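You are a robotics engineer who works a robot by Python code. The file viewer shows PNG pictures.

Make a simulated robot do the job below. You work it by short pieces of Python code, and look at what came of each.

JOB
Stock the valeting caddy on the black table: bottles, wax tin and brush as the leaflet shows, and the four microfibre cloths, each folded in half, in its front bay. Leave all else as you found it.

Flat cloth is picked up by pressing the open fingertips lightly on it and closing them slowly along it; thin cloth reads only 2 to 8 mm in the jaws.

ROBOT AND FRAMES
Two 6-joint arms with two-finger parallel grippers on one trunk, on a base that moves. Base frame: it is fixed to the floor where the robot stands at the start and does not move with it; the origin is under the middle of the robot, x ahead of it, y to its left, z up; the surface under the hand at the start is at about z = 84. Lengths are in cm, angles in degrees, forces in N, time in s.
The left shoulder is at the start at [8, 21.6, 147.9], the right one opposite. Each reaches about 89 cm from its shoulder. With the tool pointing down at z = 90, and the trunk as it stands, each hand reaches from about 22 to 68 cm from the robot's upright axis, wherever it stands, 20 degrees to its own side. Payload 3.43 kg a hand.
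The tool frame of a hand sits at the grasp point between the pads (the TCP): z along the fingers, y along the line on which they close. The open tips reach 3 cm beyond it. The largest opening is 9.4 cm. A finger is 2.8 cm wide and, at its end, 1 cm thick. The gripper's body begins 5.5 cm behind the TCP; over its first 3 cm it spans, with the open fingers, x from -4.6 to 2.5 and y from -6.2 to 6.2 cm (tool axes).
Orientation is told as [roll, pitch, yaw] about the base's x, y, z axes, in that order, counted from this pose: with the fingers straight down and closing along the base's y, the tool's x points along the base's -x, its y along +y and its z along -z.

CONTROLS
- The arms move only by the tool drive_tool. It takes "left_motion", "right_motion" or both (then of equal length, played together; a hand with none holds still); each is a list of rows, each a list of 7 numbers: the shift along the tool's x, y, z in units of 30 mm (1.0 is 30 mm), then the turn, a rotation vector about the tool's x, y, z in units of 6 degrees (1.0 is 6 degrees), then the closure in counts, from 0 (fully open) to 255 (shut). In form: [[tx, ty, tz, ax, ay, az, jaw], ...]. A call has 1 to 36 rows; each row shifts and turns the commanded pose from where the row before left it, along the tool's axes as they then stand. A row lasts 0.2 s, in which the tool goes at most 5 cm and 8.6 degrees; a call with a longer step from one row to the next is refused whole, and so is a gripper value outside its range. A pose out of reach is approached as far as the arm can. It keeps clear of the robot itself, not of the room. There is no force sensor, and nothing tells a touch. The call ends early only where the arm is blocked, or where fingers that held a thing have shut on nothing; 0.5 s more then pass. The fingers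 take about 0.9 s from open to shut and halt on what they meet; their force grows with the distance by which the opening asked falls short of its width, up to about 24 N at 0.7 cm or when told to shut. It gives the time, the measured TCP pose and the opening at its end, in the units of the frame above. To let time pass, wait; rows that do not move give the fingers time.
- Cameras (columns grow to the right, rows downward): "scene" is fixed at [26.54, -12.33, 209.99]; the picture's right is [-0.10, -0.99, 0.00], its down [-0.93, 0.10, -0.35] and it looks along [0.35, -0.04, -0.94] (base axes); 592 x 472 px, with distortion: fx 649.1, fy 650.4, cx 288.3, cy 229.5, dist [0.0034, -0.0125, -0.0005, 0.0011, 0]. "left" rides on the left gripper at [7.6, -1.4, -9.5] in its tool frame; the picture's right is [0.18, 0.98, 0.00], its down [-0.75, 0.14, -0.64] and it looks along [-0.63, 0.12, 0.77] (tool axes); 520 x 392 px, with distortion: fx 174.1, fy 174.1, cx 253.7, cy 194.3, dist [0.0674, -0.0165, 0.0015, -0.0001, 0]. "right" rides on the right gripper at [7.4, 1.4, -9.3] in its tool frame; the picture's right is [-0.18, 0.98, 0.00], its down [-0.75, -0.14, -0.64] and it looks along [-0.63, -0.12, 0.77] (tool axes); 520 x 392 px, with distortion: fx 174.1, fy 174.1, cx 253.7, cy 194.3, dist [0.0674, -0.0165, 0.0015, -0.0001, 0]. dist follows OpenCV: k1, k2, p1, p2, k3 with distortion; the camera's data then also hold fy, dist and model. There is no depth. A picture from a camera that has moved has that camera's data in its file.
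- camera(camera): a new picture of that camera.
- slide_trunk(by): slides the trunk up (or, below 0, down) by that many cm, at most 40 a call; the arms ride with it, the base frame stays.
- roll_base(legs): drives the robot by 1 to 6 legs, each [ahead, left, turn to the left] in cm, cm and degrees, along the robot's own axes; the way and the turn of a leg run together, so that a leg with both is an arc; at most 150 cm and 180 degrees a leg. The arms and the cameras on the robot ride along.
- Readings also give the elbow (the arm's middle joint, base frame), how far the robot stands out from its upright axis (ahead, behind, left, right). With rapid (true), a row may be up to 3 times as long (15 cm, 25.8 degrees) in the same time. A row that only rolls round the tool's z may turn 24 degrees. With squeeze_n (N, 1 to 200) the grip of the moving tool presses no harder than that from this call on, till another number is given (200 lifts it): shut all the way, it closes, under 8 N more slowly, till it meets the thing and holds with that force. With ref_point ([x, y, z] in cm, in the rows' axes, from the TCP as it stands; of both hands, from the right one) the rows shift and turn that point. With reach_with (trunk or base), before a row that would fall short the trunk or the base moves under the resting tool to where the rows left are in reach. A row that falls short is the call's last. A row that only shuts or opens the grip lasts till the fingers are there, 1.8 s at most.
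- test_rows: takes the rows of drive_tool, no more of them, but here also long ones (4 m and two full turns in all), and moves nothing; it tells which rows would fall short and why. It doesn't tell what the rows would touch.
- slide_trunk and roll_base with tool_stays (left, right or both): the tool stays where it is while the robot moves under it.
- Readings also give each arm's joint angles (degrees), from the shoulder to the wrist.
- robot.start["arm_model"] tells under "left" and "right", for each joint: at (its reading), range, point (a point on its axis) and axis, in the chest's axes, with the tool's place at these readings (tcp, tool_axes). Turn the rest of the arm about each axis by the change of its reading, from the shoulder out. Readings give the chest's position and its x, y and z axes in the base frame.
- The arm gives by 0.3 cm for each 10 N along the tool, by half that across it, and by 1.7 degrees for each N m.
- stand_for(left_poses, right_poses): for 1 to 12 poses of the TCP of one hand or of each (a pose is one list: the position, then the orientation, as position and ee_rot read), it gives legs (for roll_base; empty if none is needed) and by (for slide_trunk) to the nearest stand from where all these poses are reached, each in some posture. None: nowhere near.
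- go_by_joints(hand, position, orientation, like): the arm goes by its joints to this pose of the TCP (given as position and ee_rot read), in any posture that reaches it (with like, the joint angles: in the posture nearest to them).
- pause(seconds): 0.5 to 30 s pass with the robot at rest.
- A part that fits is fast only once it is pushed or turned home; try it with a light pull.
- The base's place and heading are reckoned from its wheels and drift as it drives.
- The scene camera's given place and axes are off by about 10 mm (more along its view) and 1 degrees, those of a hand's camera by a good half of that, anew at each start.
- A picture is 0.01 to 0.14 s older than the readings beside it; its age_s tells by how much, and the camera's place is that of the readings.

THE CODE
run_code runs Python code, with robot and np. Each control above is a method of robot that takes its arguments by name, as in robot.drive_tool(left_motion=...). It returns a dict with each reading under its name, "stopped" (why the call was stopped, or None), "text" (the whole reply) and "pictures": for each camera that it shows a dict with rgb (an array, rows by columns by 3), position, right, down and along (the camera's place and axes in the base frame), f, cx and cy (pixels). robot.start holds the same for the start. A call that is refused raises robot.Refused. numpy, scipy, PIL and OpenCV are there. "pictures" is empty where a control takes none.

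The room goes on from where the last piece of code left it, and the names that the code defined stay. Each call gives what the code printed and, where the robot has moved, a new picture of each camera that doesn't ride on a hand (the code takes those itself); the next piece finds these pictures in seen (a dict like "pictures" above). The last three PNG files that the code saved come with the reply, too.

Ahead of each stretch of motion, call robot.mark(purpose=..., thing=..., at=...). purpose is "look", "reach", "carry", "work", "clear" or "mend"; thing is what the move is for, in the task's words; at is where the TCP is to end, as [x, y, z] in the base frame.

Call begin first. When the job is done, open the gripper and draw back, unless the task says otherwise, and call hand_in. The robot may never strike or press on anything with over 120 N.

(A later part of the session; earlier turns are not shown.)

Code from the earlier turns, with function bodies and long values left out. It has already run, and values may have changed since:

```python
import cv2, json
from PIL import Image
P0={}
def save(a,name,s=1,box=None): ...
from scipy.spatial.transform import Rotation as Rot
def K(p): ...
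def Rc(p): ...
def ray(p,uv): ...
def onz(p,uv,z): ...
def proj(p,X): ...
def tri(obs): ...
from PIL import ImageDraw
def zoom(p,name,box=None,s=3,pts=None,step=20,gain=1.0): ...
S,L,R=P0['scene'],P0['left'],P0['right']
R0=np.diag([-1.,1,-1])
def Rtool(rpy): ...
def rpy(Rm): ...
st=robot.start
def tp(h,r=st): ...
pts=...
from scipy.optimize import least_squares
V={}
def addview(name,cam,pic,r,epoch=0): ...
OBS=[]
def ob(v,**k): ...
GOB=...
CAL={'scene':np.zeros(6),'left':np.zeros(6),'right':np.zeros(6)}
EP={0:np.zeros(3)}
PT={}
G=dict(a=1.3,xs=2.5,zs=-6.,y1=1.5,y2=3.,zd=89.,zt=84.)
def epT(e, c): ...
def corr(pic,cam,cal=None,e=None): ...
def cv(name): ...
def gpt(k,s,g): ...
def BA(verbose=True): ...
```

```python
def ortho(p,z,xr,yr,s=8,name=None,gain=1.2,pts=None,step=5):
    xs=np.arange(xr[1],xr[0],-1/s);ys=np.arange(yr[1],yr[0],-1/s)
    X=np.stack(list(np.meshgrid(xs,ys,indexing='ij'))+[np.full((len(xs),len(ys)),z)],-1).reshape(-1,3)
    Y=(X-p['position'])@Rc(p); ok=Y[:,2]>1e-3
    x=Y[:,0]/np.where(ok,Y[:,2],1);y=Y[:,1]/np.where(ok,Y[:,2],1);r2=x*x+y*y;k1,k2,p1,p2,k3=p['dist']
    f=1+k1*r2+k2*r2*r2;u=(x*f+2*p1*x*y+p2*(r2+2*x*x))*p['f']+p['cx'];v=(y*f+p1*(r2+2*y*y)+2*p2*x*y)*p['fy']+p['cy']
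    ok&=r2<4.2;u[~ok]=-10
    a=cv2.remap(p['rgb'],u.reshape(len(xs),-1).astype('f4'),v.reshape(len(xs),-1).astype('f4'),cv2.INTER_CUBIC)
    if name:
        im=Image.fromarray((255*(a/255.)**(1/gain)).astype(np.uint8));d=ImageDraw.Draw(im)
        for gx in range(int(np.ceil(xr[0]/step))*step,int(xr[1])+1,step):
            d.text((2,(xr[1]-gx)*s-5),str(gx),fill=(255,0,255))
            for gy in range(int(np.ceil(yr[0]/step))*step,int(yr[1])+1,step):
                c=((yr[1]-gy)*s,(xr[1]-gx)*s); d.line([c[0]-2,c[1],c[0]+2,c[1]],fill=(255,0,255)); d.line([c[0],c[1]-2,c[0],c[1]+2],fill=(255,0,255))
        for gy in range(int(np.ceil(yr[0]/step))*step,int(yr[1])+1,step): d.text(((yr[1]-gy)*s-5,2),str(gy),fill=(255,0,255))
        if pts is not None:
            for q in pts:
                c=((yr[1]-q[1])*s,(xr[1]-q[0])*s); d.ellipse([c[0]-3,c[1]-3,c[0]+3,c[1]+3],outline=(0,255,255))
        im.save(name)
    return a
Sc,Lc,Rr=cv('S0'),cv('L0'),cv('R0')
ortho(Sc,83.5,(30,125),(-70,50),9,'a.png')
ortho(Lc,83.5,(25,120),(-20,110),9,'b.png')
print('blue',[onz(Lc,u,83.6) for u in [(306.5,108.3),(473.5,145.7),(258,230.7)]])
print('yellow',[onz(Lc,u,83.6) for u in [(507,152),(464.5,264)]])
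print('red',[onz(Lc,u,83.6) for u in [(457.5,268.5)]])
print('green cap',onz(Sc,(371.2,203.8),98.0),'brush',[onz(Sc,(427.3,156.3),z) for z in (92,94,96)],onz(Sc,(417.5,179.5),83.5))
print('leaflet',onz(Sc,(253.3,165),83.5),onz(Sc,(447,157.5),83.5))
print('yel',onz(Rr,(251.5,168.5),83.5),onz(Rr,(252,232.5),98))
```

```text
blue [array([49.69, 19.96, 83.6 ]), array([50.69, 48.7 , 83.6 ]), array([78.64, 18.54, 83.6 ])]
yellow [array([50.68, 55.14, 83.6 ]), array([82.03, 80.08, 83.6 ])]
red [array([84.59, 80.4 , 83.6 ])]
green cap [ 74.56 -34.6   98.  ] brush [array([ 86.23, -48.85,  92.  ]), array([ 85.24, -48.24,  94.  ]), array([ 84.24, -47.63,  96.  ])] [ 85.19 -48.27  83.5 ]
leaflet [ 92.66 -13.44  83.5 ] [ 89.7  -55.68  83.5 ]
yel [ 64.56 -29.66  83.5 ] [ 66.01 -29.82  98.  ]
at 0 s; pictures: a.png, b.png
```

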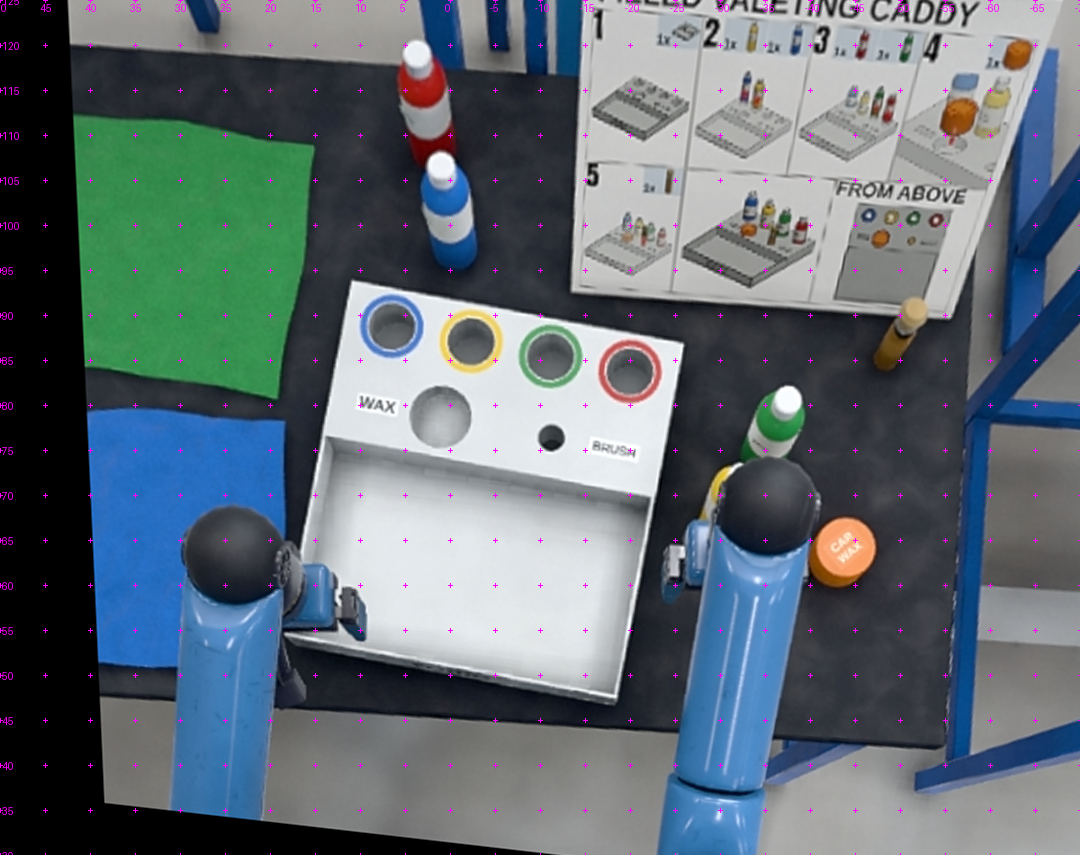

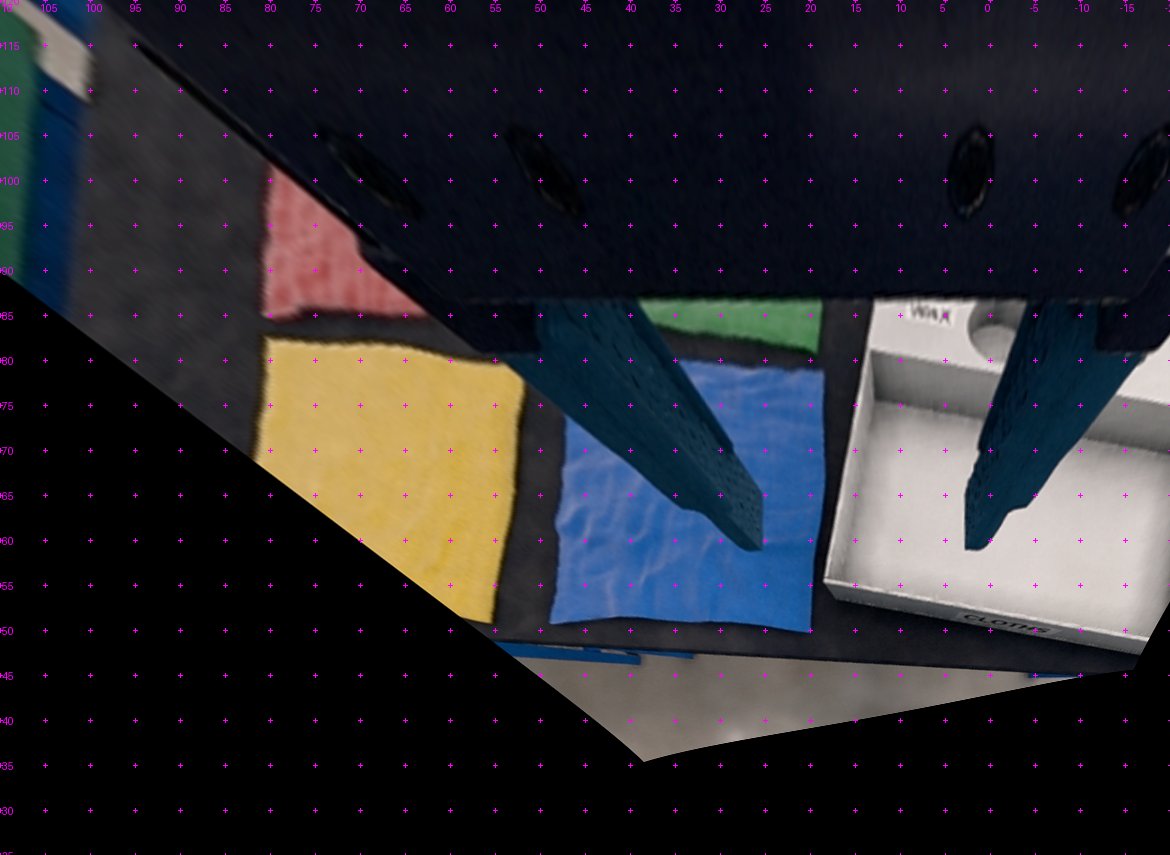

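```python
AM=st['arm_model']; ACT=[0,1,3,4,5,6]
def rod(a,th):
    a=np.array(a,float);a/=np.linalg.norm(a);Kx=np.array([[0,-a[2],a[1]],[a[2],0,-a[0]],[-a[1],a[0],0]])
    return np.eye(3)+np.sin(th)*Kx+(1-np.cos(th))*Kx@Kx
def fk(h,q):
    m=AM[h];Rm=np.eye(3);t=np.zeros(3);pts={};ax={}
    for i,qi in zip(ACT,q):
        p=np.array(m['point'][i]);pts[i]=Rm@p+t;ax[i]=Rm@np.array(m['axis'][i])
        Ri=rod(m['axis'][i],np.radians(qi-m['at'][i])); t=Rm@(p-Ri@p)+t; Rm=Rm@Ri
    return Rm@np.array(m['tcp'])+t, Rm@np.array(m['tool_axes']).T, pts, ax
def ik(h,pos,Rm,stand,q0=None):
    # stand=(x,y,heading,chest z)
    B=Rot.from_euler('z',stand[2],degrees=True).as_matrix();o=np.array([stand[0],stand[1],stand[3]])
    p=B.T@(np.array(pos)-o);Rd=B.T@Rm;m=AM[h]
    q=np.array([m['at'][i] for i in ACT] if q0 is None else q0,float)
    for it in range(80):
        t,Rq,pts,ax=fk(h,q)
        e=np.r_[p-t,20*Rot.from_matrix(Rd@Rq.T).as_rotvec()]
        if np.linalg.norm(e)<.01:break
        J=np.array([np.r_[np.cross(ax[i],t-pts[i]),20*ax[i]] for i in ACT]).T
        dq=np.degrees(J.T@np.linalg.solve(J@J.T+.5*np.eye(6),e)); dq*=min(1,15/np.abs(dq).max()); q+=dq; q[2]=max(q[2],1.)
    lo=np.array([m['range'][i][0] for i in ACT]);hi=np.array([m['range'][i][1] for i in ACT])
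    return dict(q=q,err=np.linalg.norm(e),margin=min((q-lo).min(),(hi-q).min()),elbow=B@pts[3]+o,wrist=B@pts[5]+o)
def Rg(tilt,az,spin=0):
    # fingers lean 'tilt' deg from straight down toward azimuth az; spin = turn of the hand about the upright before leaning
    return Rot.from_euler('z',az,degrees=True).as_matrix()@Rot.from_euler('y',-tilt,degrees=True).as_matrix()@Rot.from_euler('z',spin,degrees=True).as_matrix()@R0
def show(h,name,pos,Rm,stand):
    s=ik(h,pos,Rm,stand); print(f"{h:5s} {name:10s} err {s['err']:.2f} margin {s['margin']:.0f} q {np.round(s['q'])} elbow {np.round(s['elbow'])}")
for stand in [(22,0,0,135),(24,-3,0,135),(24,8,0,135)]:
    print(stand)
    show('left','blue',(97.5,-.7,93),Rg(45,-15),stand)
    show('left','bluehole',(86.5,5.8,100),Rg(45,-15),stand)
    show('left','red',(108.5,1.8,93),Rg(50,-13),stand)
    show('left','redup',(95,-3,111),Rg(50,-20),stand)
    show('left','redhole',(81.7,-19.7,93.5),Rg(50,-30),stand)
    show('right','red',(108.5,1.8,93),Rg(50,12),stand)
    show('right','yelhole',(85,-2.7,101),Rg(25,10),stand)
    show('right','green',(74.6,-34.6,94),Rg(25,-20),stand)
    show('right','greenup',(74.6,-34.6,103),Rg(25,-20),stand)
    show('right','wax',(63.1,-43,89),Rg(0,-30),stand)
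    show('right','waxup',(63.1,-43,97),Rg(0,-30),stand)
    show('right','waxhole',(76.8,.7,91),Rg(0,0),stand)
    show('right','brush',(85.2,-48.3,91),Rg(20,-25),stand)
zoom(S,'a.png',(400,140,450,195),16,step=5,gain=1.3)
zoom(S,'b.png',(245,95,465,170),6,step=20)
zoom(S,'c.png',(140,165,310,255),8,step=10)
```

```text
(22, 0, 0, 135)
left  blue       err 0.00 margin 57 q [-19.  37.  59.  -4. -50.   5.] elbow [ 53.  13. 108.]
left  bluehole   err 0.00 margin 40 q [-16.  18. 102.  -1. -75.   1.] elbow [ 44.  18. 102.]
left  red        err 3.11 margin 18 q [-14.  57.  20.  -2. -26.   2.] elbow [ 63.  13. 122.]
left  redup      err 0.00 margin 40 q [-21.  39.  86.  -1. -75.   1.] elbow [ 54.  12. 109.]
left  redhole    err 0.01 margin 62 q [-41.  25.  76. -11. -53.  14.] elbow [ 44.   9. 104.]
right red        err 4.20 margin 15 q [-18.  58.  17.  -6. -25.   9.] elbow [ 63. -11. 123.]
right yelhole    err 0.00 margin 16 q [-20.  29.  94.  -4. -99.   9.] elbow [ 50. -14. 105.]
right green      err 0.01 margin 19 q [ 15.   8. 113.  -2. -96.   4.] elbow [ 38. -24. 100.]
right greenup    err 0.00 margin 3 q [  15.   16.  121.   -2. -112.    3.] elbow [ 43. -25. 101.]
right wax        err 0.00 margin 1 q [  33.    8.  106.   -0. -114.   -3.] elbow [ 38. -26. 100.]
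right waxup      err 0.00 margin -13 q [  33.   14.  114.   -0. -128.   -3.] elbow [ 40. -28. 101.]
right waxhole    err 0.00 margin 7 q [ -25.   29.   80.    0. -108.   25.] elbow [ 49. -13. 105.]
right brush      err 0.01 margin 32 q [ 26.  33.  71.   0. -83.  -1.] elbow [ 50. -31. 106.]
(24, -3, 0, 135)
left  blue       err 0.00 margin 60 q [-17.  31.  68.  -2. -55.   2.] elbow [ 53.  12. 106.]
left  bluehole   err 0.00 margin 38 q [-13.  14. 107.   2. -77.  -2.] elbow [ 44.  16. 101.]
left  red        err 0.67 margin 19 q [-12.  55.  21.   1. -26.  -2.] elbow [ 65.  11. 121.]
left  redup      err 0.00 margin 37 q [-19.  35.  94.   1. -78.  -1.] elbow [ 54.  11. 107.]
left  redhole    err 0.00 margin 59 q [-40.  19.  85.  -9. -56.  12.] elbow [ 44.   9. 102.]
right red        err 3.36 margin 17 q [-21.  57.  19. -10. -27.  14.] elbow [ 64. -12. 122.]
right yelhole    err 0.00 margin 15 q [ -25.   28.   95.   -6. -100.   12.] elbow [ 51. -16. 105.]
right green      err 0.00 margin 18 q [ 12.   4. 118.  -4. -97.   7.] elbow [ 38. -26.  99.]
right greenup    err 0.00 margin 2 q [  12.   12.  126.   -4. -113.    6.] elbow [ 43. -27. 100.]
right wax        err 0.00 margin -1 q [  31.    4.  112.   -0. -116.   -1.] elbow [ 37. -28.  99.]
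right waxup      err 0.00 margin -15 q [  31.    9.  121.   -0. -130.   -1.] elbow [ 40. -29. 100.]
right waxhole    err 0.00 margin 6 q [ -29.   28.   81.    0. -109.   29.] elbow [ 50. -15. 105.]
right brush      err 0.00 margin 28 q [ 24.  27.  80.  -0. -87.   1.] elbow [ 50. -33. 104.]
(24, 8, 0, 135)
left  blue       err 0.00 margin 51 q [-27.  40.  53. -11. -49.  16.] elbow [ 55.  18. 110.]
left  bluehole   err 0.00 margin 40 q [-26.  20. 100.  -8. -75.  10.] elbow [ 46.  23. 102.]
left  red        err 3.83 margin 17 q [-22.  58.  19.  -9. -26.  13.] elbow [ 64.  17. 123.]
left  redup      err 0.00 margin 42 q [-29.  41.  81.  -8. -73.   8.] elbow [ 55.  16. 110.]
left  redhole    err 0.00 margin 58 q [-49.  33.  63. -19. -50.  25.] elbow [ 47.  12. 107.]
right red        err 0.45 margin 8 q [-11.  60.  10.   2. -20.  -2.] elbow [ 63.  -7. 118.]
right yelhole    err 0.00 margin 13 q [ -12.   24.  104.   -1. -102.    2.] elbow [ 50. -10. 103.]
right green      err 0.00 margin 20 q [ 28.   9. 111.   3. -95.  -7.] elbow [ 40. -18. 100.]
right greenup    err 0.00 margin 4 q [  28.   17.  119.    3. -111.   -6.] elbow [ 44. -20. 101.]
right wax        err 0.00 margin 2 q [  43.   14.   99.   -0. -113.  -13.] elbow [ 41. -22. 101.]
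right waxup      err 0.01 margin -11 q [  43.   18.  108.   -0. -126.  -13.] elbow [ 43. -24. 102.]
right waxhole    err 0.00 margin 2 q [ -18.   21.   92.    0. -113.   18.] elbow [ 48.  -9. 102.]
right brush      err 0.00 margin 35 q [ 34.  37.  63.   3. -80.  -9.] elbow [ 52. -27. 108.]
at 0 s; pictures: a.png, b.png, c.png
```

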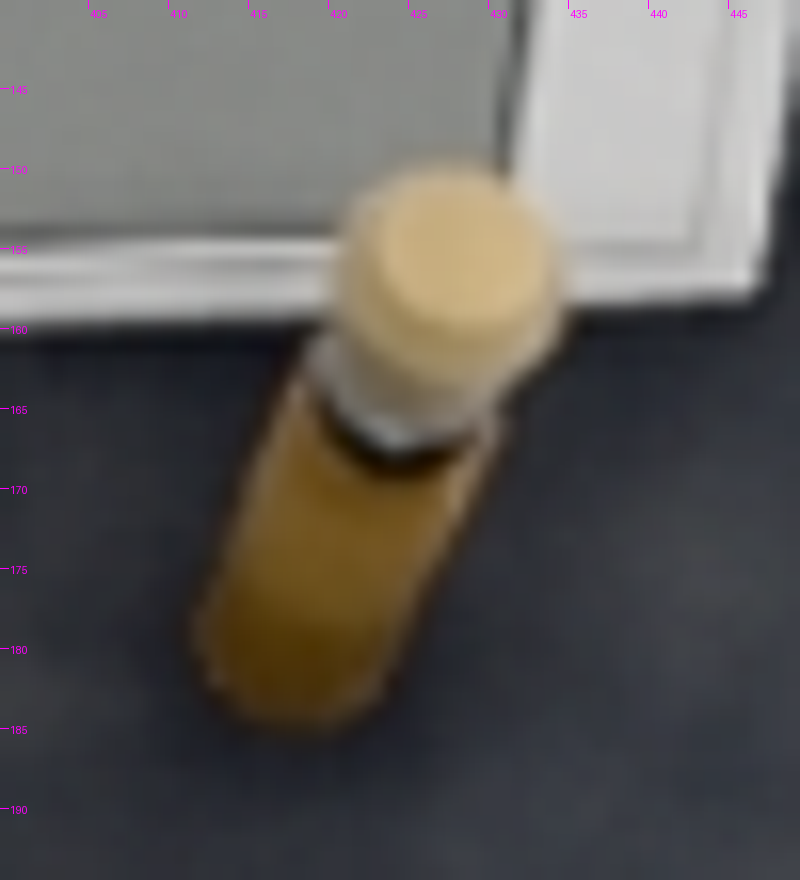

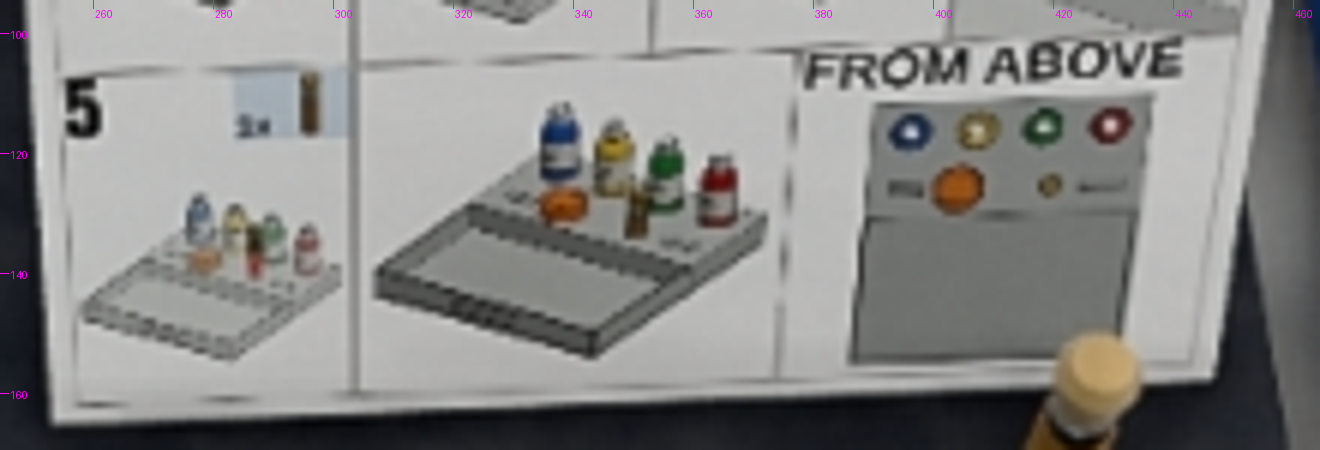

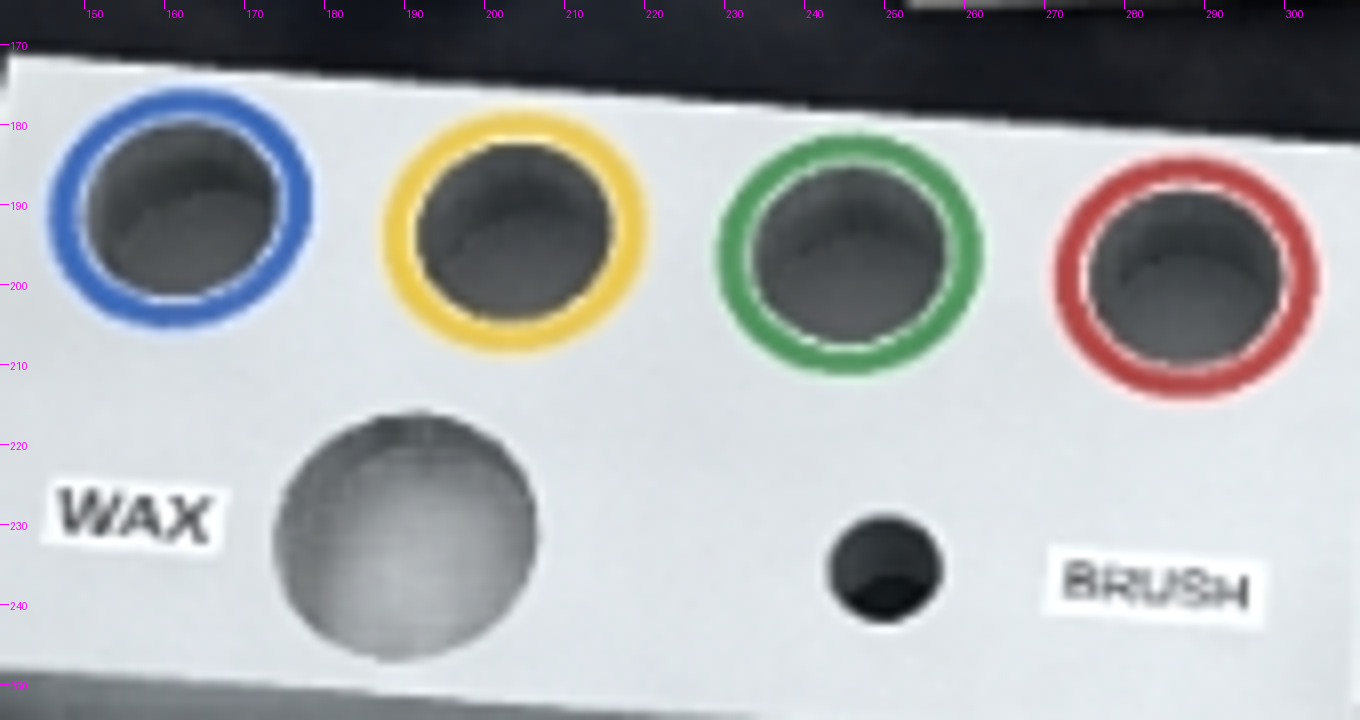

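```python
from scipy.spatial.transform import Slerp, RotationSpline
from scipy.interpolate import CubicSpline, PchipInterpolator
LAST=dict(st)
def upd(r):
    for k,v in r.items():
        if k not in('pictures','text'): LAST[k]=v
    return r
def cur(h): return tp(h,LAST)
def jaw(w): return float(np.clip(255*(1-w/9.4),0,255))
JAW={'left':0.,'right':0.}
def torows(start,poses,jaws):
    p,Rm=start;rows=[]
    for (q,Rq),j in zip(poses,jaws):
        rows.append([float(x) for x in list(Rm.T@(q-p)/3)+list(np.degrees(Rot.from_matrix(Rm.T@Rq).as_rotvec())/6)+[j]]);p,Rm=q,Rq
    return rows
def test(h,way):
    rows=torows(cur(h),[(np.array(p,float),Rm) for p,Rm in way],[JAW[h]]*len(way))
    try: return robot.test_rows(**{h+'_motion':rows})['text']
    except robot.Refused as e: return 'REF '+str(e)
print(test('right',[((x,-5,z),Rg(0,0)) for x,z in [(45,100),(40,92),(35,92),(30,92),(27,92),(24,92),(21,92),(18,92),(15,92),(12,92),(9,92)]]))
print(test('right',[((x,0,z),Rg(-t,0)) for x,z,t in [(45,100,0),(40,92,10),(35,93,20),(30,93,20),(27,93,20),(24,93,20),(21,93,20),(18,93,20),(15,93,20),(12,93,20),(9,93,20),(6,93,20),(3,93,20)]]))
def o(p,Rm): return [float(x) for x in list(p)+list(rpy(Rm))]
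print(robot.stand_for(left_poses=[o((108.5,1.8,93),Rg(50,-13))])['text'])
print(robot.stand_for(left_poses=[o((99,78,86.5),Rg(0,0,-90))],right_poses=[o((98,54,86.5),Rg(0,0,90))])['text'])
```

```text
right hand would fall short: row 8, 9, 10, 11 (row 8: the arm would meet the robot's body; short by 1.9 cm and 0.0 degrees; no clear posture reaches the last pose from here; it does with the base 0.0 cm ahead and 20.0 to the left; with reach_with the robot looks for a place from which the rows are in reach)
right hand would fall short: row 9, 10, 11, 12, 13 (row 9: the arm would meet the robot's body; short by 0.4 cm and 0.0 degrees; no clear posture reaches the last pose from here; it does with the base 0.0 cm ahead and 20.0 to the left; with reach_with the robot looks for a place from which the rows are in reach)
legs: [[30.0, -7.5, 0.0], [0.0, 0.0, -15.0]]
by: -20.0
legs: [[37.5, 60.0, 0.0]]
by: -20.0
at 0 s; pictures: scene
```

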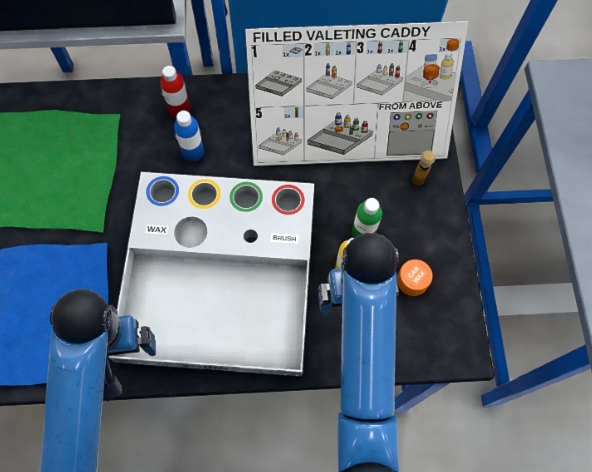

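```python
from scipy.ndimage import map_coordinates, gaussian_filter
def samp(p,uv):
    a=p['rgb'].astype(float); uv=np.asarray(uv)
    return np.stack([map_coordinates(a[...,k],[uv[...,1],uv[...,0]],order=3,mode='nearest') for k in range(3)],-1)
def edge_pts(p,uv,nrm,w=3.,thr=8,feat=None):
    # strongest colour step along each normal (px)
    ts=np.arange(-w,w+.01,.125); Q=uv[:,None]+ts[None,:,None]*nrm[:,None]
    c=samp(p,Q)
    if feat is None: g=np.linalg.norm(c[:,8:]-c[:,:-8],axis=-1)
    else: f=feat(c); g=f[:,8:]-f[:,:-8]
    tt=ts[4:-4]; i=g.argmax(1); gm=g.max(1); ok=(gm>thr)&(i>0)&(i<len(tt)-1)
    wt=np.clip(g-.6*gm[:,None],0,None)*(np.abs(tt[None]-tt[i][:,None])<1.5); t=(wt*tt).sum(1)/np.maximum(wt.sum(1),1e-9)
    ok&=(uv[:,0]>1)&(uv[:,1]>1)&(uv[:,0]<p['rgb'].shape[1]-2)&(uv[:,1]<p['rgb'].shape[0]-2)
    return uv+t[:,None]*nrm,ok
lum=lambda c:c.mean(-1)
def fitcirc(p,c,z,r,feat=lum,w=2.5,fixr=False,ang=(0,360),thr=15,it=3):
    c=np.array(c[:2],float);th=np.radians(np.linspace(*ang,72,endpoint=False))
    for k in range(it):
        X=np.c_[c[0]+r*np.cos(th),c[1]+r*np.sin(th),np.full(len(th),z)];uv=proj(p,X)
        tg=proj(p,X+.01*np.c_[-np.sin(th),np.cos(th),0*th])-uv;n=np.c_[tg[:,1],-tg[:,0]];n/=np.linalg.norm(n,axis=1)[:,None]
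        n*=np.sign(((uv-proj(p,[*c,z]))*n).sum(1))[:,None]
        e,ok=edge_pts(p,uv,n,w if k==0 else 2,thr,feat)
        Pn=np.array([onz(p,u,z)[:2] for u in e[ok]])
        f=lambda x:np.linalg.norm(Pn-x[:2],axis=1)-(r if fixr else x[2])
        s=least_squares(f,[*c,r],loss='cauchy',f_scale=.05);c=s.x[:2];r=r if fixr else s.x[2]
    return dict(c=c,r=round(r,3),n=int((np.abs(f(s.x))<.08).sum()),uv=proj(p,[*c,z])[0],e=e[ok])
HR={}
for n,r in [('d_blue',2.55),('d_yel',2.55),('d_green',2.55),('d_red',2.55),('d_wax',3.3),('d_brush',1.45)]:
    f=fitcirc(Sc,PT[n],G['zd'],r);print(n,f['c'],f['r'],f['n'],f['uv']);HR[n]=f['r'];ob('S0',**{n:(*f['uv'],.15)})
for n in('d_wax','d_blue'):
    f=fitcirc(Rr,PT[n],G['zd'],HR[n]);print('R',n,f['c'],f['r'],f['n'],f['uv']);ob('R0',**{n:(*f['uv'],.3)})
def silh(p,c,r,zs,axis=(0,0,1)):
    out=[]
    d=np.array(c[:2])-p['position'][:2];D=np.linalg.norm(d);a0=np.arctan2(d[1],d[0]);b=np.arccos(-r/D)
    for s in(1,-1):
        out.append(proj(p,[[c[0]+r*np.cos(a0+s*b),c[1]+r*np.sin(a0+s*b),z] for z in zs]))
    return out
def circ(c,r,z,n=36): th=np.linspace(0,2*np.pi,n,endpoint=False);return np.c_[c[0]+r*np.cos(th),c[1]+r*np.sin(th),np.full(n,z)]
def bottle_pts(p,c,z0,r=2.38):
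    return np.vstack(silh(p,c,r,np.arange(z0,z0+11,1.))+[proj(p,circ(c,r,z0,24)),proj(p,circ(c,1.35,z0+14.5,16))])
for n,g in(('capblue',(97.5,-.66)),('capred',(108.5,1.8)),('capgreen',(74.56,-34.6))):
    f=fitcirc(Sc,g,98.0,1.35,feat=lambda c:-c.min(-1));print(n,f['c'],f['r'],f['n'],f['uv'])
f=fitcirc(Sc,(63.1,-43),87.4,3.1,feat=lambda c:-c.mean(-1));print('wax',f['c'],f['r'],f['n'],f['uv'])
zoom(Rr,'a.png',(210,155,290,255),10,step=10,pts=bottle_pts(Rr,(66.9,-29.95),83.5),gain=1.5)
zoom(Sc,'b.png',(150,55,220,170),9,step=10,pts=np.vstack([bottle_pts(Sc,PT['capblue'],83.5),bottle_pts(Sc,PT['capred'],83.5)]),gain=1.5)
```

```text
d_blue [86.51  5.78] 2.443 72 [162.21 190.58]
d_yel [84.89 -2.69] 2.492 72 [203.81 193.48]
d_green [ 83.28 -11.19] 2.46 72 [245.72 196.31]
d_red [ 81.67 -19.68] 2.448 71 [287.7  199.15]
d_wax [76.82  0.58] 3.32 72 [190.28 231.53]
d_brush [ 74.59 -11.28] 1.411 72 [250.15 235.63]
R d_wax [77.12  0.73] 3.322 71 [417.14 209.86]
R d_blue [86.7   5.87] 2.412 44 [426.56 237.02]
capblue [97.53 -0.55] 1.352 62 [183.03 116.01]
capred [108.53   1.8 ] 1.35 68 [168.52  70.72]
capgreen [ 74.52 -34.68] 1.347 65 [371.62 203.97]
wax [ 63.11 -42.99] 3.15 70 [415.91 274.08]
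at 0 s; pictures: a.png, b.png
```

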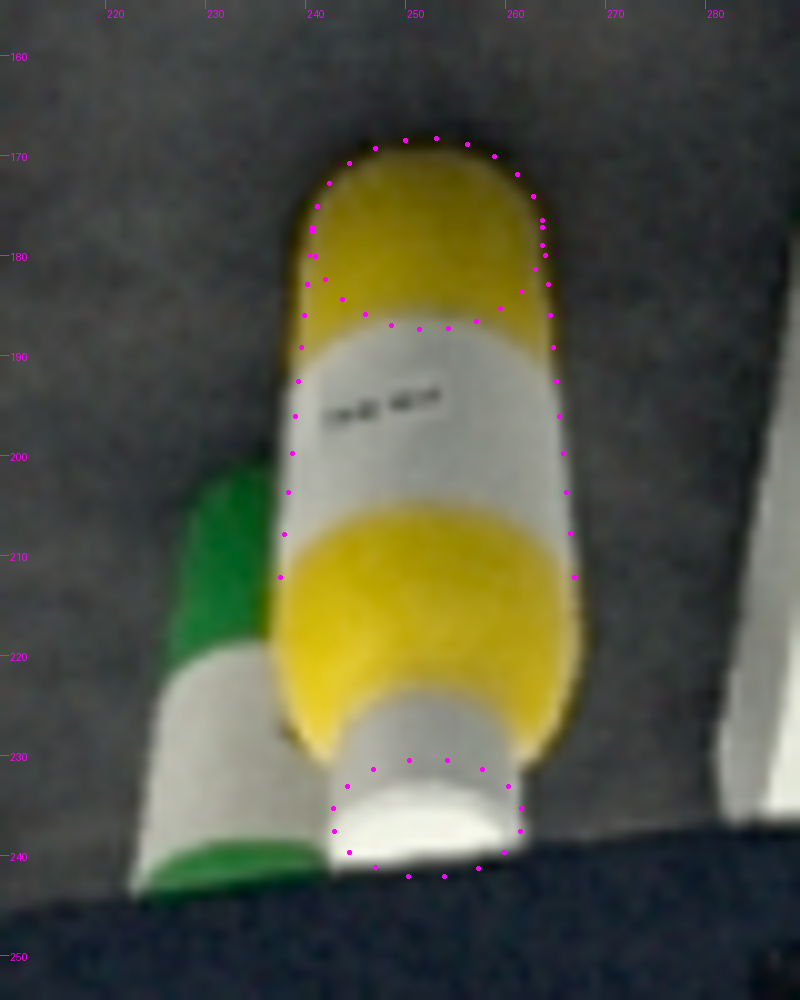

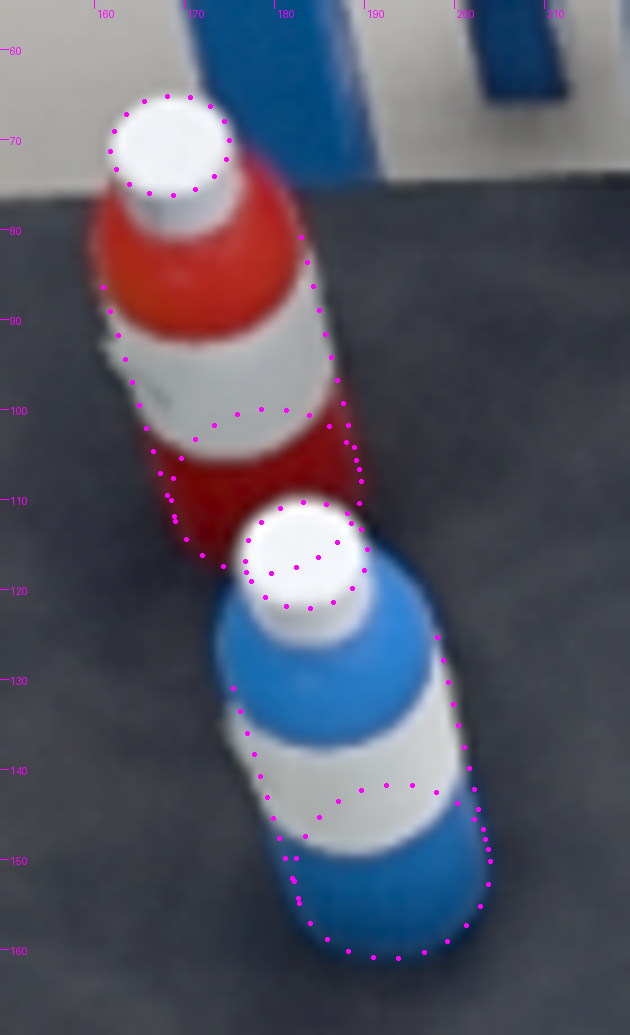

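```python
WID={'left':9.4,'right':9.4}
def W(p,Rm=None,w=None,v=16.,t=0.): return dict(p=None if p is None else np.array(p,float),R=Rm,w=w,v=v,t=t)
def timeline(h,way,start=None):
    p,Rm=start or cur(h);w=WID[h];T=[0];Ps=[p];Rs=[Rm];Ws=[w]
    for k in way:
        q=p if k['p'] is None else k['p'];Rq=Rm if k['R'] is None else k['R'];wq=w if k['w'] is None else k['w']
        dt=max(np.linalg.norm(q-p)/k['v'],np.degrees(Rot.from_matrix(Rm.T@Rq).magnitude())/36.,k['t'],.05)
        T.append(T[-1]+dt);Ps.append(q);Rs.append(Rq);Ws.append(wq);p,Rm,w=q,Rq,wq
    return np.array(T),np.array(Ps),Rs,np.array(Ws)
def plan(ways,sync=False,win=.5,starts={}):
    tl={h:timeline(h,w,starts.get(h)) for h,w in ways.items()}
    if sync:
        T=np.r_[0,np.cumsum(np.max([np.diff(t[0]) for t in tl.values()],0))];tl={h:(T,)+t[1:] for h,t in tl.items()}
    n=int(np.ceil((max(t[0][-1] for t in tl.values())+win)/.2-1e-6));out={}
    for h,(T,Ps,Rs,Ws) in tl.items():
        sl=Slerp(T,Rot.from_matrix(Rs));poses=[];ws=[]
        for i in range(1,n+1):
            ts=np.clip(i*.2-np.linspace(0,win,11),0,T[-1])
            poses.append((np.array([np.interp(ts,T,Ps[:,k]).mean() for k in range(3)]),sl(ts).mean().as_matrix()));ws.append(np.interp(min(i*.2,T[-1]),T,Ws))
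        out[h]=(poses,ws)
    return out
def stand_now():
    c=LAST['chest position'];a=LAST['chest axes'][0];return (c[0],c[1],np.degrees(np.arctan2(a[1],a[0])),c[2])
def check(pl,stand=None,q0s={}):
    for h,(poses,ws) in pl.items():
        q=q0s.get(h,[LAST[h+'_joint angles'][i] for i in ACT]);E=[];M=[];Z=[];D=[];EL=[]
        for p,Rm in poses:
            s=ik(h,p,Rm,stand or stand_now(),q);D.append(np.abs(s['q']-q).max());q=s['q'];E.append(s['err']);M.append(s['margin']);Z.append(s['elbow']);EL.append(q[2])
        print(h,len(poses),'rows; err %.2f margin %.0f@%d maxdq %.0f minelbowangle %.0f'%(max(E),min(M),np.argmin(M),max(D[1:] or [0]),min(EL)),'low elbow',np.round(Z[int(np.argmin([z[2] for z in Z]))]),'q end',np.round(q))
def rep(r):
    print('t',r.get('t'),'stopped',r['stopped'],'base',r.get('robot x, y, heading'),'chest',r.get('chest position'))
    for h in('left','right'): print(' ',h,r.get(h+'_position'),r.get(h+'_ee_rot'),'grip',r.get(h+'_grip_width'))
def go(sync=False,win=.5,dry=False,kw={},starts={},**ways):
    pl=plan(ways,sync,win,starts);check(pl)
    rows={h+'_motion':torows(starts.get(h) or cur(h),p,[jaw(w) for w in ws]) for h,(p,ws) in pl.items()}
    n=len(next(iter(rows.values())))
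    if dry:
        print(robot.test_rows(**{k:v[:36] for k,v in rows.items()})['text']);return pl
    for i in range(0,n,36):
        r=upd(robot.drive_tool(**{k:v[i:i+36] for k,v in rows.items()},**kw))
        if r['stopped']: print(r['text']);break
    for h in pl: WID[h]=pl[h][1][-1]
    rep(r);return r
EPOCH=0
def snap(name,cam):
    r=upd(robot.camera(camera=cam));addview(name,cam,r['pictures'][cam],LAST,EPOCH);return cv(name)
def mark(p,t,a): robot.mark(purpose=p,thing=t,at=[float(x) for x in a])
ob('S0',capblue=(183.03,116.01,.2),capred=(168.52,70.72,.2),capgreen=(371.62,203.97,.2),waxtop=(415.91,274.08,.2))
Ry=Rg(35,-5); gy=np.array([67.0,-29.95,94.0])
pre=gy-7*Ry[:,2]
print(pre)
mark('reach','yellow bottle',gy)
r=go(right=[W(pre+[-2,0,1],Rg(28,-4),8.2),W(pre,Ry,7.6,v=8)])
p=snap('R1','right');s1=snap('S1','scene')
zoom(p,'a.png',(100,0,520,300),3,pts=np.vstack([bottle_pts(p,gy,83.5),proj(p,circ(PT['waxtop'],3.15,87.4))]),gain=1.3)
```

```text
[ 63.   -29.6   99.73]
right 8 rows; err 0.01 margin 5@0 maxdq 9 minelbowangle 89 low elbow [ 20. -23. 114.] q end [  9.  13.  89.   3. -67.  -4.]
t 2.0 stopped None base [0.03, 0.35, -0.2] chest [0.04, -0.01, 147.92]
  left [51.78, 12.23, 102.95] [0.0, 0.0, 0.0] grip 9.4
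  right [63.0, -29.61, 99.71] [0.0, -35.1, -4.9] grip 7.7
at 2 s; pictures: scene, a.png
```

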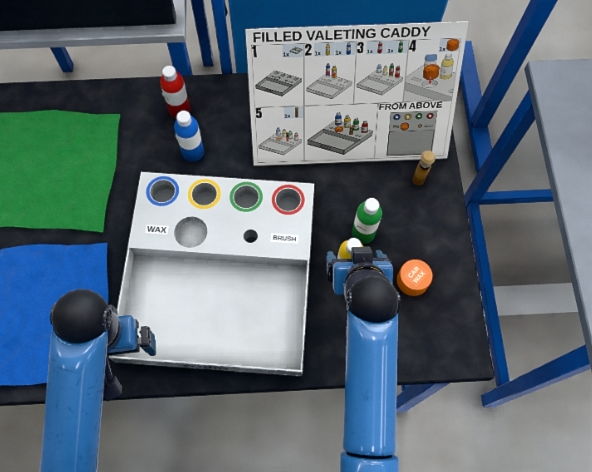

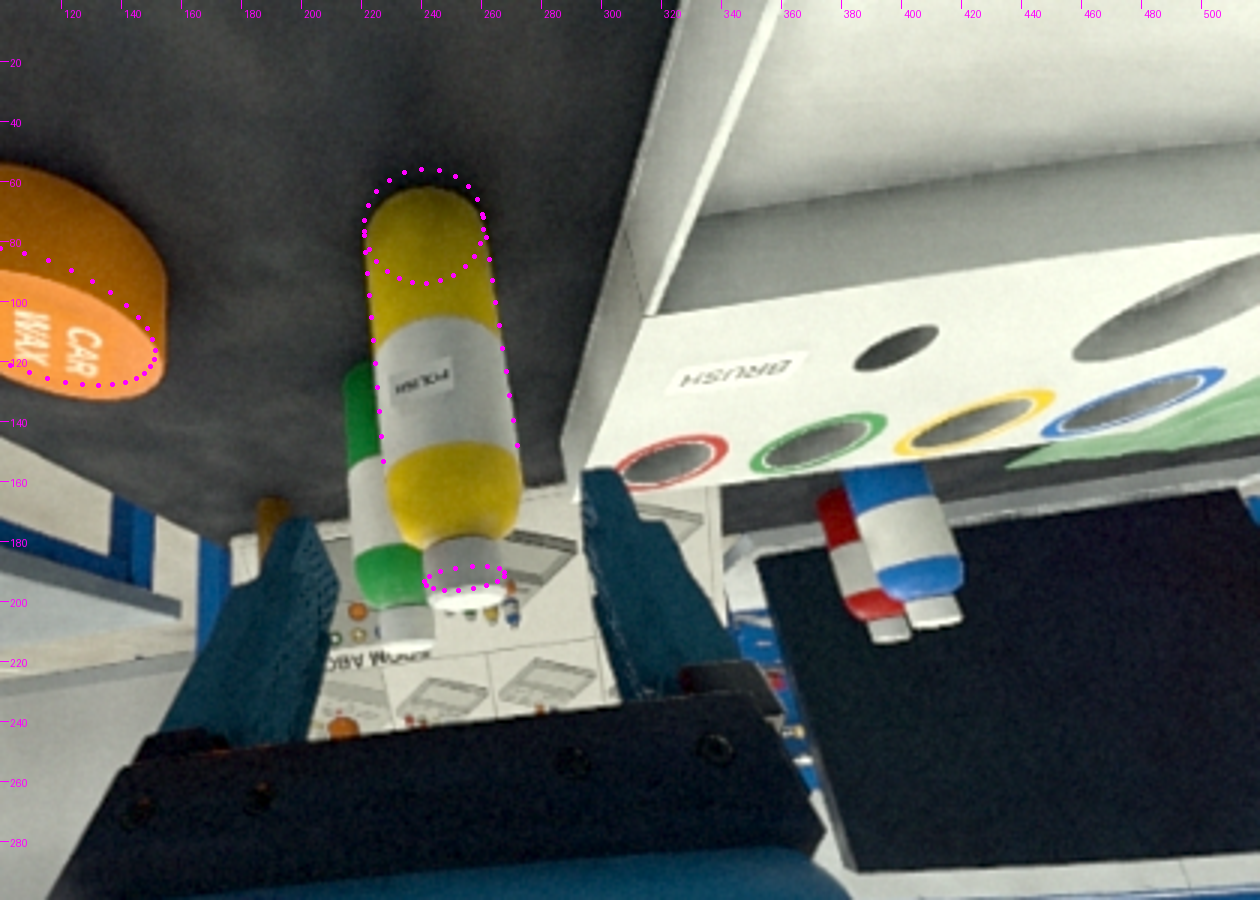

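```python
def ellfit(p,c,z,r,du=(0,0),**k):
    # start from a guess shifted by du pixels
    c2=onz(p,proj(p,[c[0],c[1],z])[0]+du,z); return fitcirc(p,c2,z,r,**k)
ee=[]
for n,uv in dict(d_red=(322.5,153.5),d_green=(372.2,147),d_yel=(424.3,140),d_blue=(477.3,133.3),d_brush=(398.3,115.3)).items():
    f=fitcirc(p,onz(p,uv,G['zd']),G['zd'],HR[n],w=1.8);print(n,f['c'],f['r'],f['n'],f['uv'],proj(p,PT[n]));ee.append(f['e']);ob('R1',**{n:(*f['uv'],.35)})
zoom(p,'a.png',(290,80,520,230),6,pts=np.vstack(ee),step=10)
zoom(p,'b.png',(60,40,300,230),5.5,step=10,gain=1.3)
zoom(s1,'c.png',(320,190,440,305),9,step=10,gain=1.3)
```

```text
d_red [ 82.95 -19.47] 2.433 47 [321.6  154.37] [[321.04 151.65]]
d_green [ 84.64 -10.74] 2.478 42 [370.7  148.06] [[370.59 145.19]]
d_yel [86.31 -1.97] 2.543 56 [422.36 141.35] [[422.59 138.26]]
d_blue [87.5   6.41] 2.735 27 [475.18 133.63] [[476.51 131.19]]
d_brush [ 75.8  -10.72] 1.447 72 [397.69 116.14] [[397.38 111.54]]
at 2 s; pictures: a.png, b.png, c.png
```

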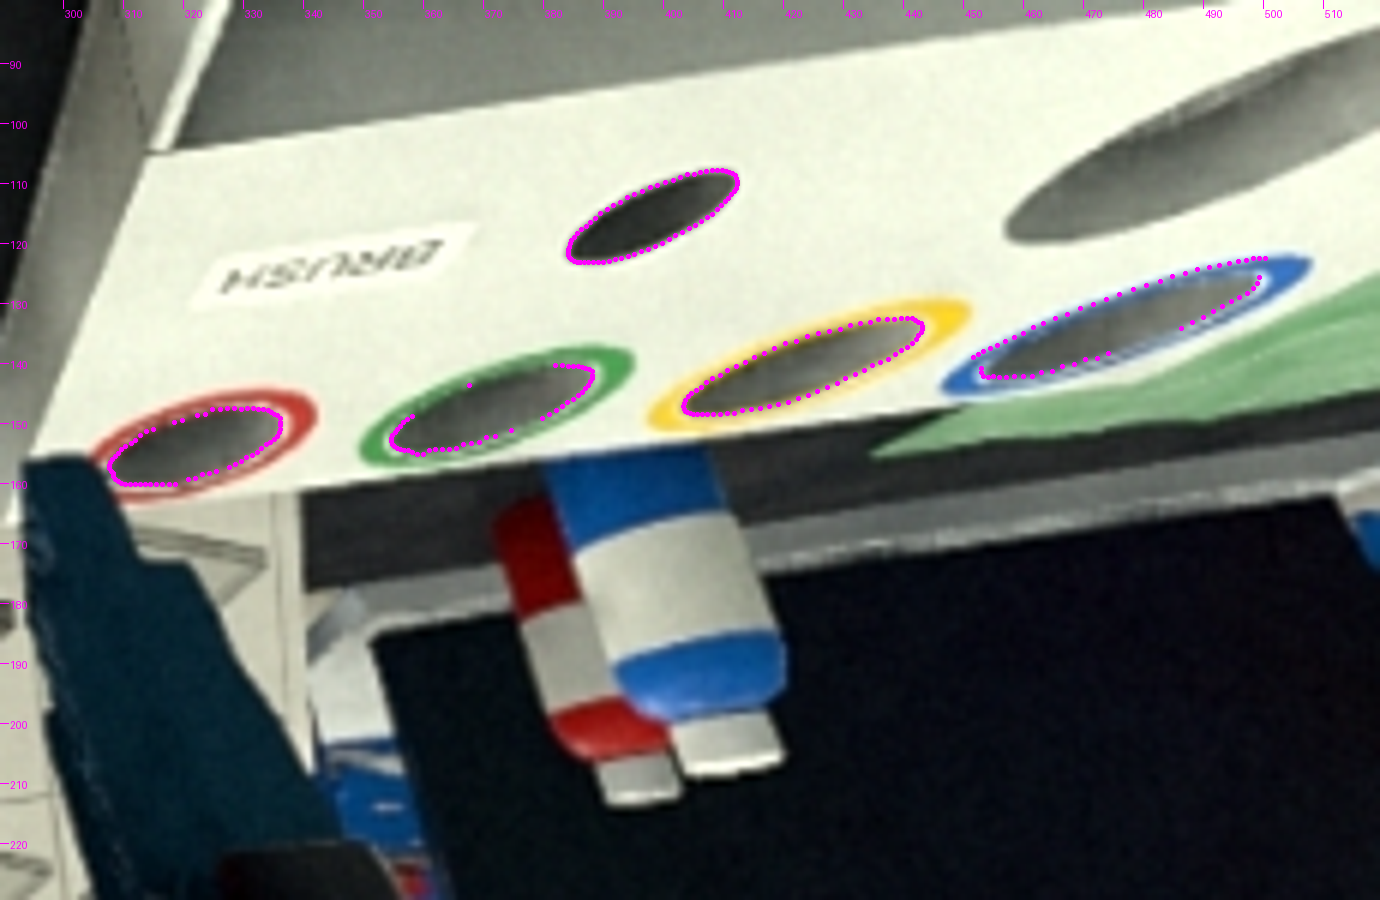

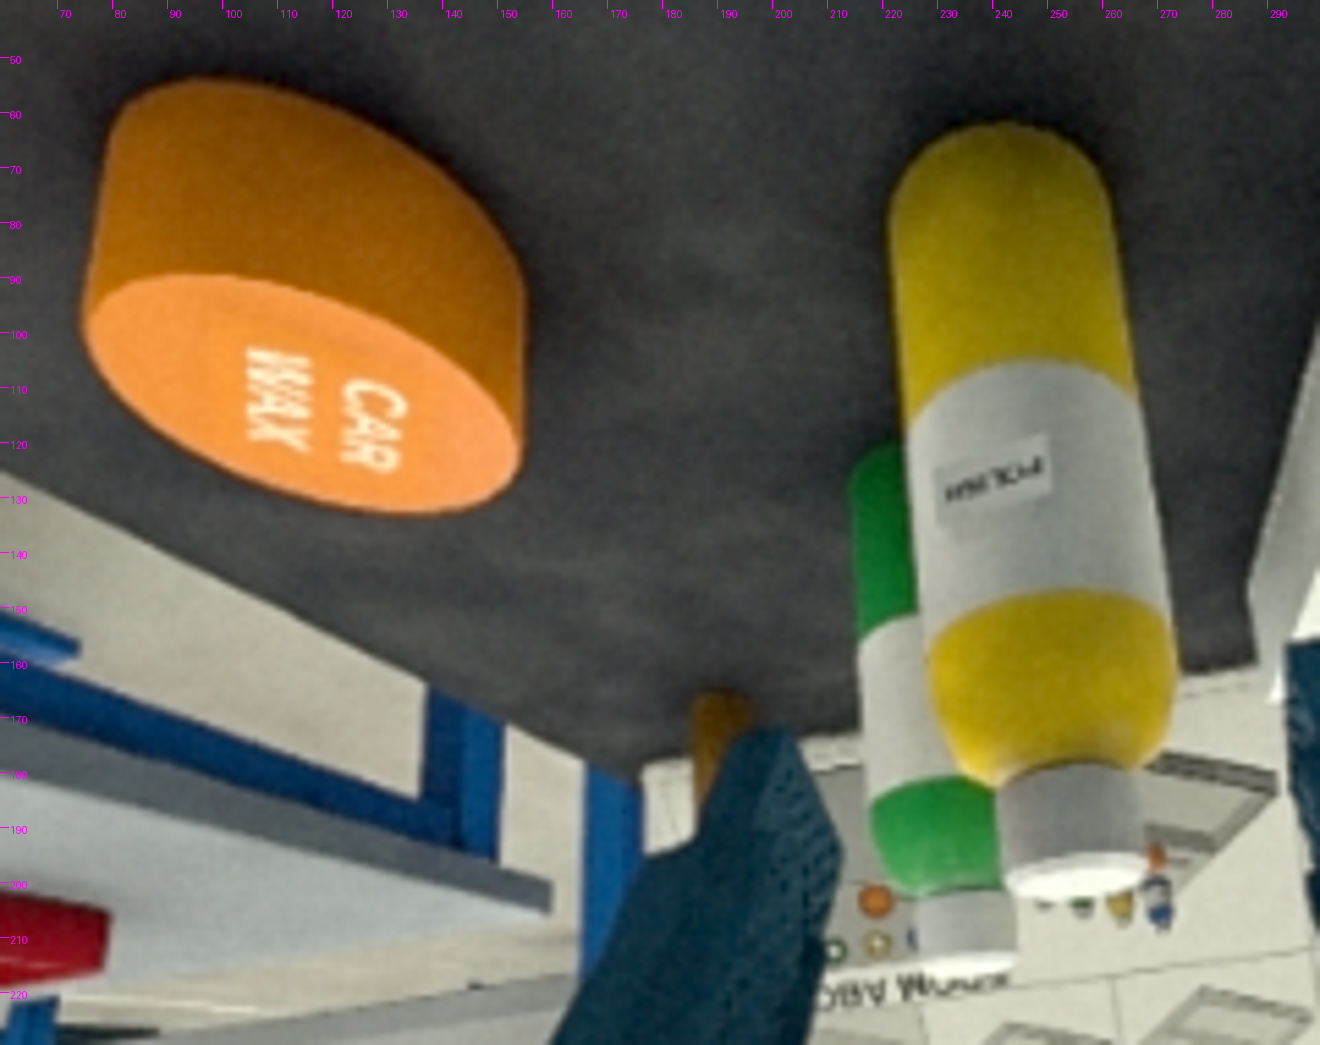

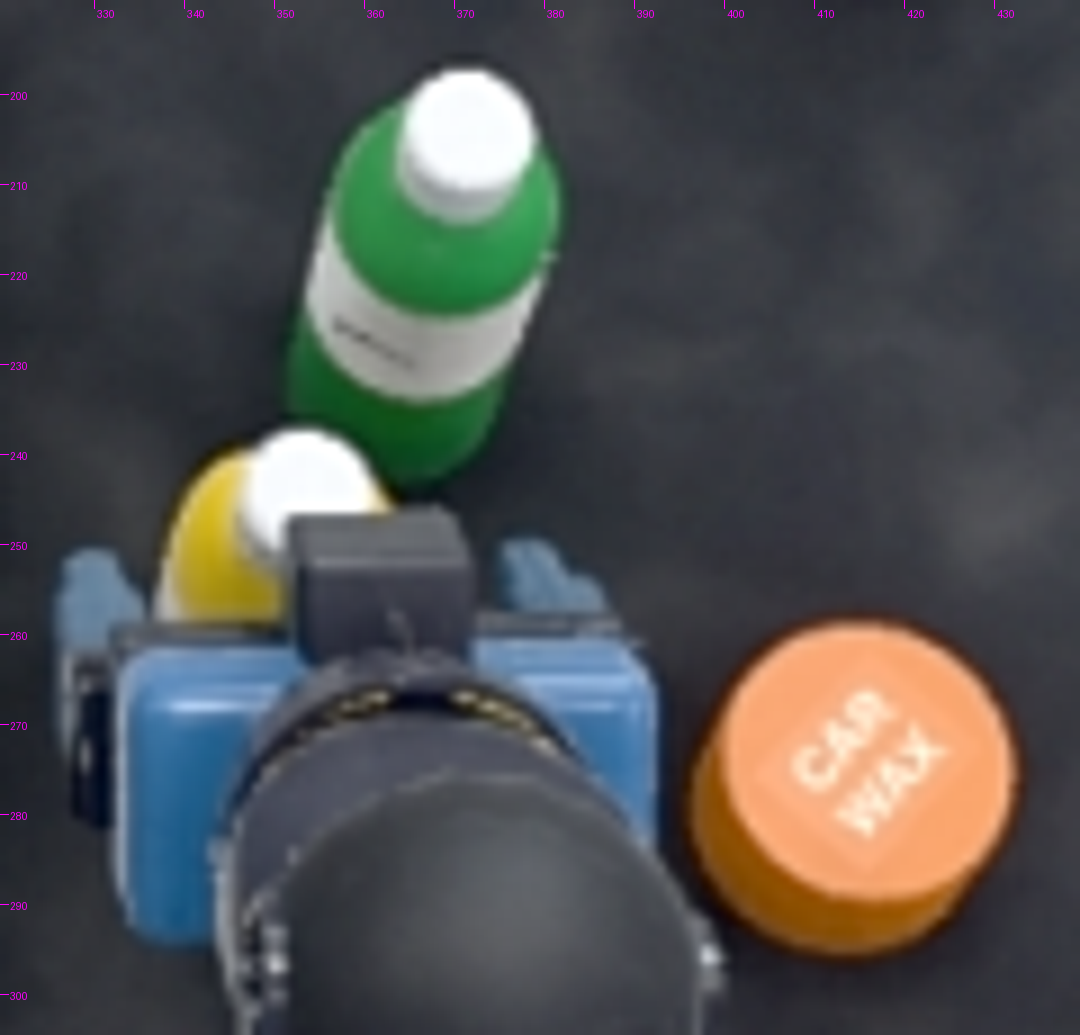

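```python
ob('R1',d_blue=(475.3,133.8,.7),d_nr=(317.8,104.3,.6),capblue=(412,207,.6),capred=(396.4,212.4,.6),capgreen=(235,214.5,.7),capyel=(254.8,198.6,.5),t_gfar=(434,155.5,1))
f=fitcirc(p,onz(p,(117,112),87.9),87.9,3.15,feat=lambda c:-c.mean(-1),w=4);print(f['c'],f['r'],f['n'],f['uv']);ob('R1',waxtop=(*f['uv'],.4))
f=fitcirc(s1,onz(s1,(353.6,244),98.3),98.3,1.35,feat=lambda c:-c.min(-1),fixr=True);print(f['c'],f['r'],f['n'],f['uv']);ob('S1',capyel=(*f['uv'],.3))
ob('R0',capyel=(252.3,238.6,.7))
w=LAST['right_grip_width']
GOB+=[('S1','right',(-1.3,3.85+.45,2.95),0,(329.6,250.6),.7),('S1','right',(-1.3,-3.85-.45,2.95),0,(377.8,249.5),.7),
      ('R1','right',(1.32,-3.85,3),0,(202.8,172.3),.8),('R1','right',(1.32,3.85,3),0,(293.2,156.2),.8)]
BA()
p=cv('R1')
zoom(p,'a.png',(180,40,330,230),6,step=10,pts=bottle_pts(p,PT['capyel'],PT['capyel'][2]-14.5),gain=1.3)
```

```text
[ 63.46 -42.95] 3.119 71 [118.7  114.48]
[ 66.81 -30.03] 1.35 46 [353.57 244.36]
cost 38.97808293803052
{'scene': array([0.78, 0.45, 1.02, 1.38, 0.34, 0.4 ]), 'left': array([ 0.15, -0.4 ,  0.49, -0.25, -0.09,  0.33]), 'right': array([ 0.1 , -0.61, -1.56, -0.13,  0.56,  0.24])}
{'a': np.float64(1.35), 'xs': np.float64(2.42), 'zs': np.float64(-6.3), 'y1': np.float64(2.15), 'y2': np.float64(3.92), 'zd': np.float64(88.91), 'zt': np.float64(84.16)} sd zd 0.08
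{0: array([0., 0., 0.])}
capblue [97.14 -0.57 98.78] [0.17 0.11 0.15]
capgreen [ 74.27 -34.48  98.72] [0.11 0.07 0.12]
capred [108.15   1.8   98.78] [0.23 0.14 0.19]
capyel [ 66.69 -29.91  98.74] [0.1  0.05 0.07]
d_blue [86.25  5.72 88.91] [0.16 0.11 0.09]
d_brush [ 74.43 -11.27  88.92] [0.11 0.06 0.08]
d_fl [91.14 10.06 88.91] [0.22 0.15 0.09]
d_fr [ 84.62 -25.31  88.91] [0.19 0.12 0.09]
d_frontl [53.4  16.97 88.91] [0.1  0.09 0.09]
d_frontr [ 46.92 -18.23  88.91] [0.11 0.11 0.09]
d_green [ 83.09 -11.16  88.91] [0.14 0.07 0.08]
d_nl [74.6  12.71 88.91] [0.15 0.12 0.09]
d_nr [ 68.16 -21.83  88.9 ] [0.11 0.06 0.09]
d_red [ 81.5  -19.59  88.91] [0.14 0.06 0.08]
d_wax [76.61  0.52 88.92] [0.12 0.09 0.09]
d_yel [84.67 -2.71 88.92] [0.15 0.09 0.09]
t_bfar [78.15 18.23 84.35] [0.23 0.16 0.27]
t_corner [ 42.41 -54.2   84.03] [0.13 0.27 0.26]
t_gfar [108.77  15.21  84.17] [0.34 0.21 0.22]
t_gnear [80.68 19.04 84.1 ] [0.23 0.17 0.25]
waxtop [ 63.09 -42.68  88.18] [0.11 0.12 0.12]
  res ('R0', 'waxtop', array([3.07, 3.41]), 1.5)
at 2 s; pictures: a.png
```

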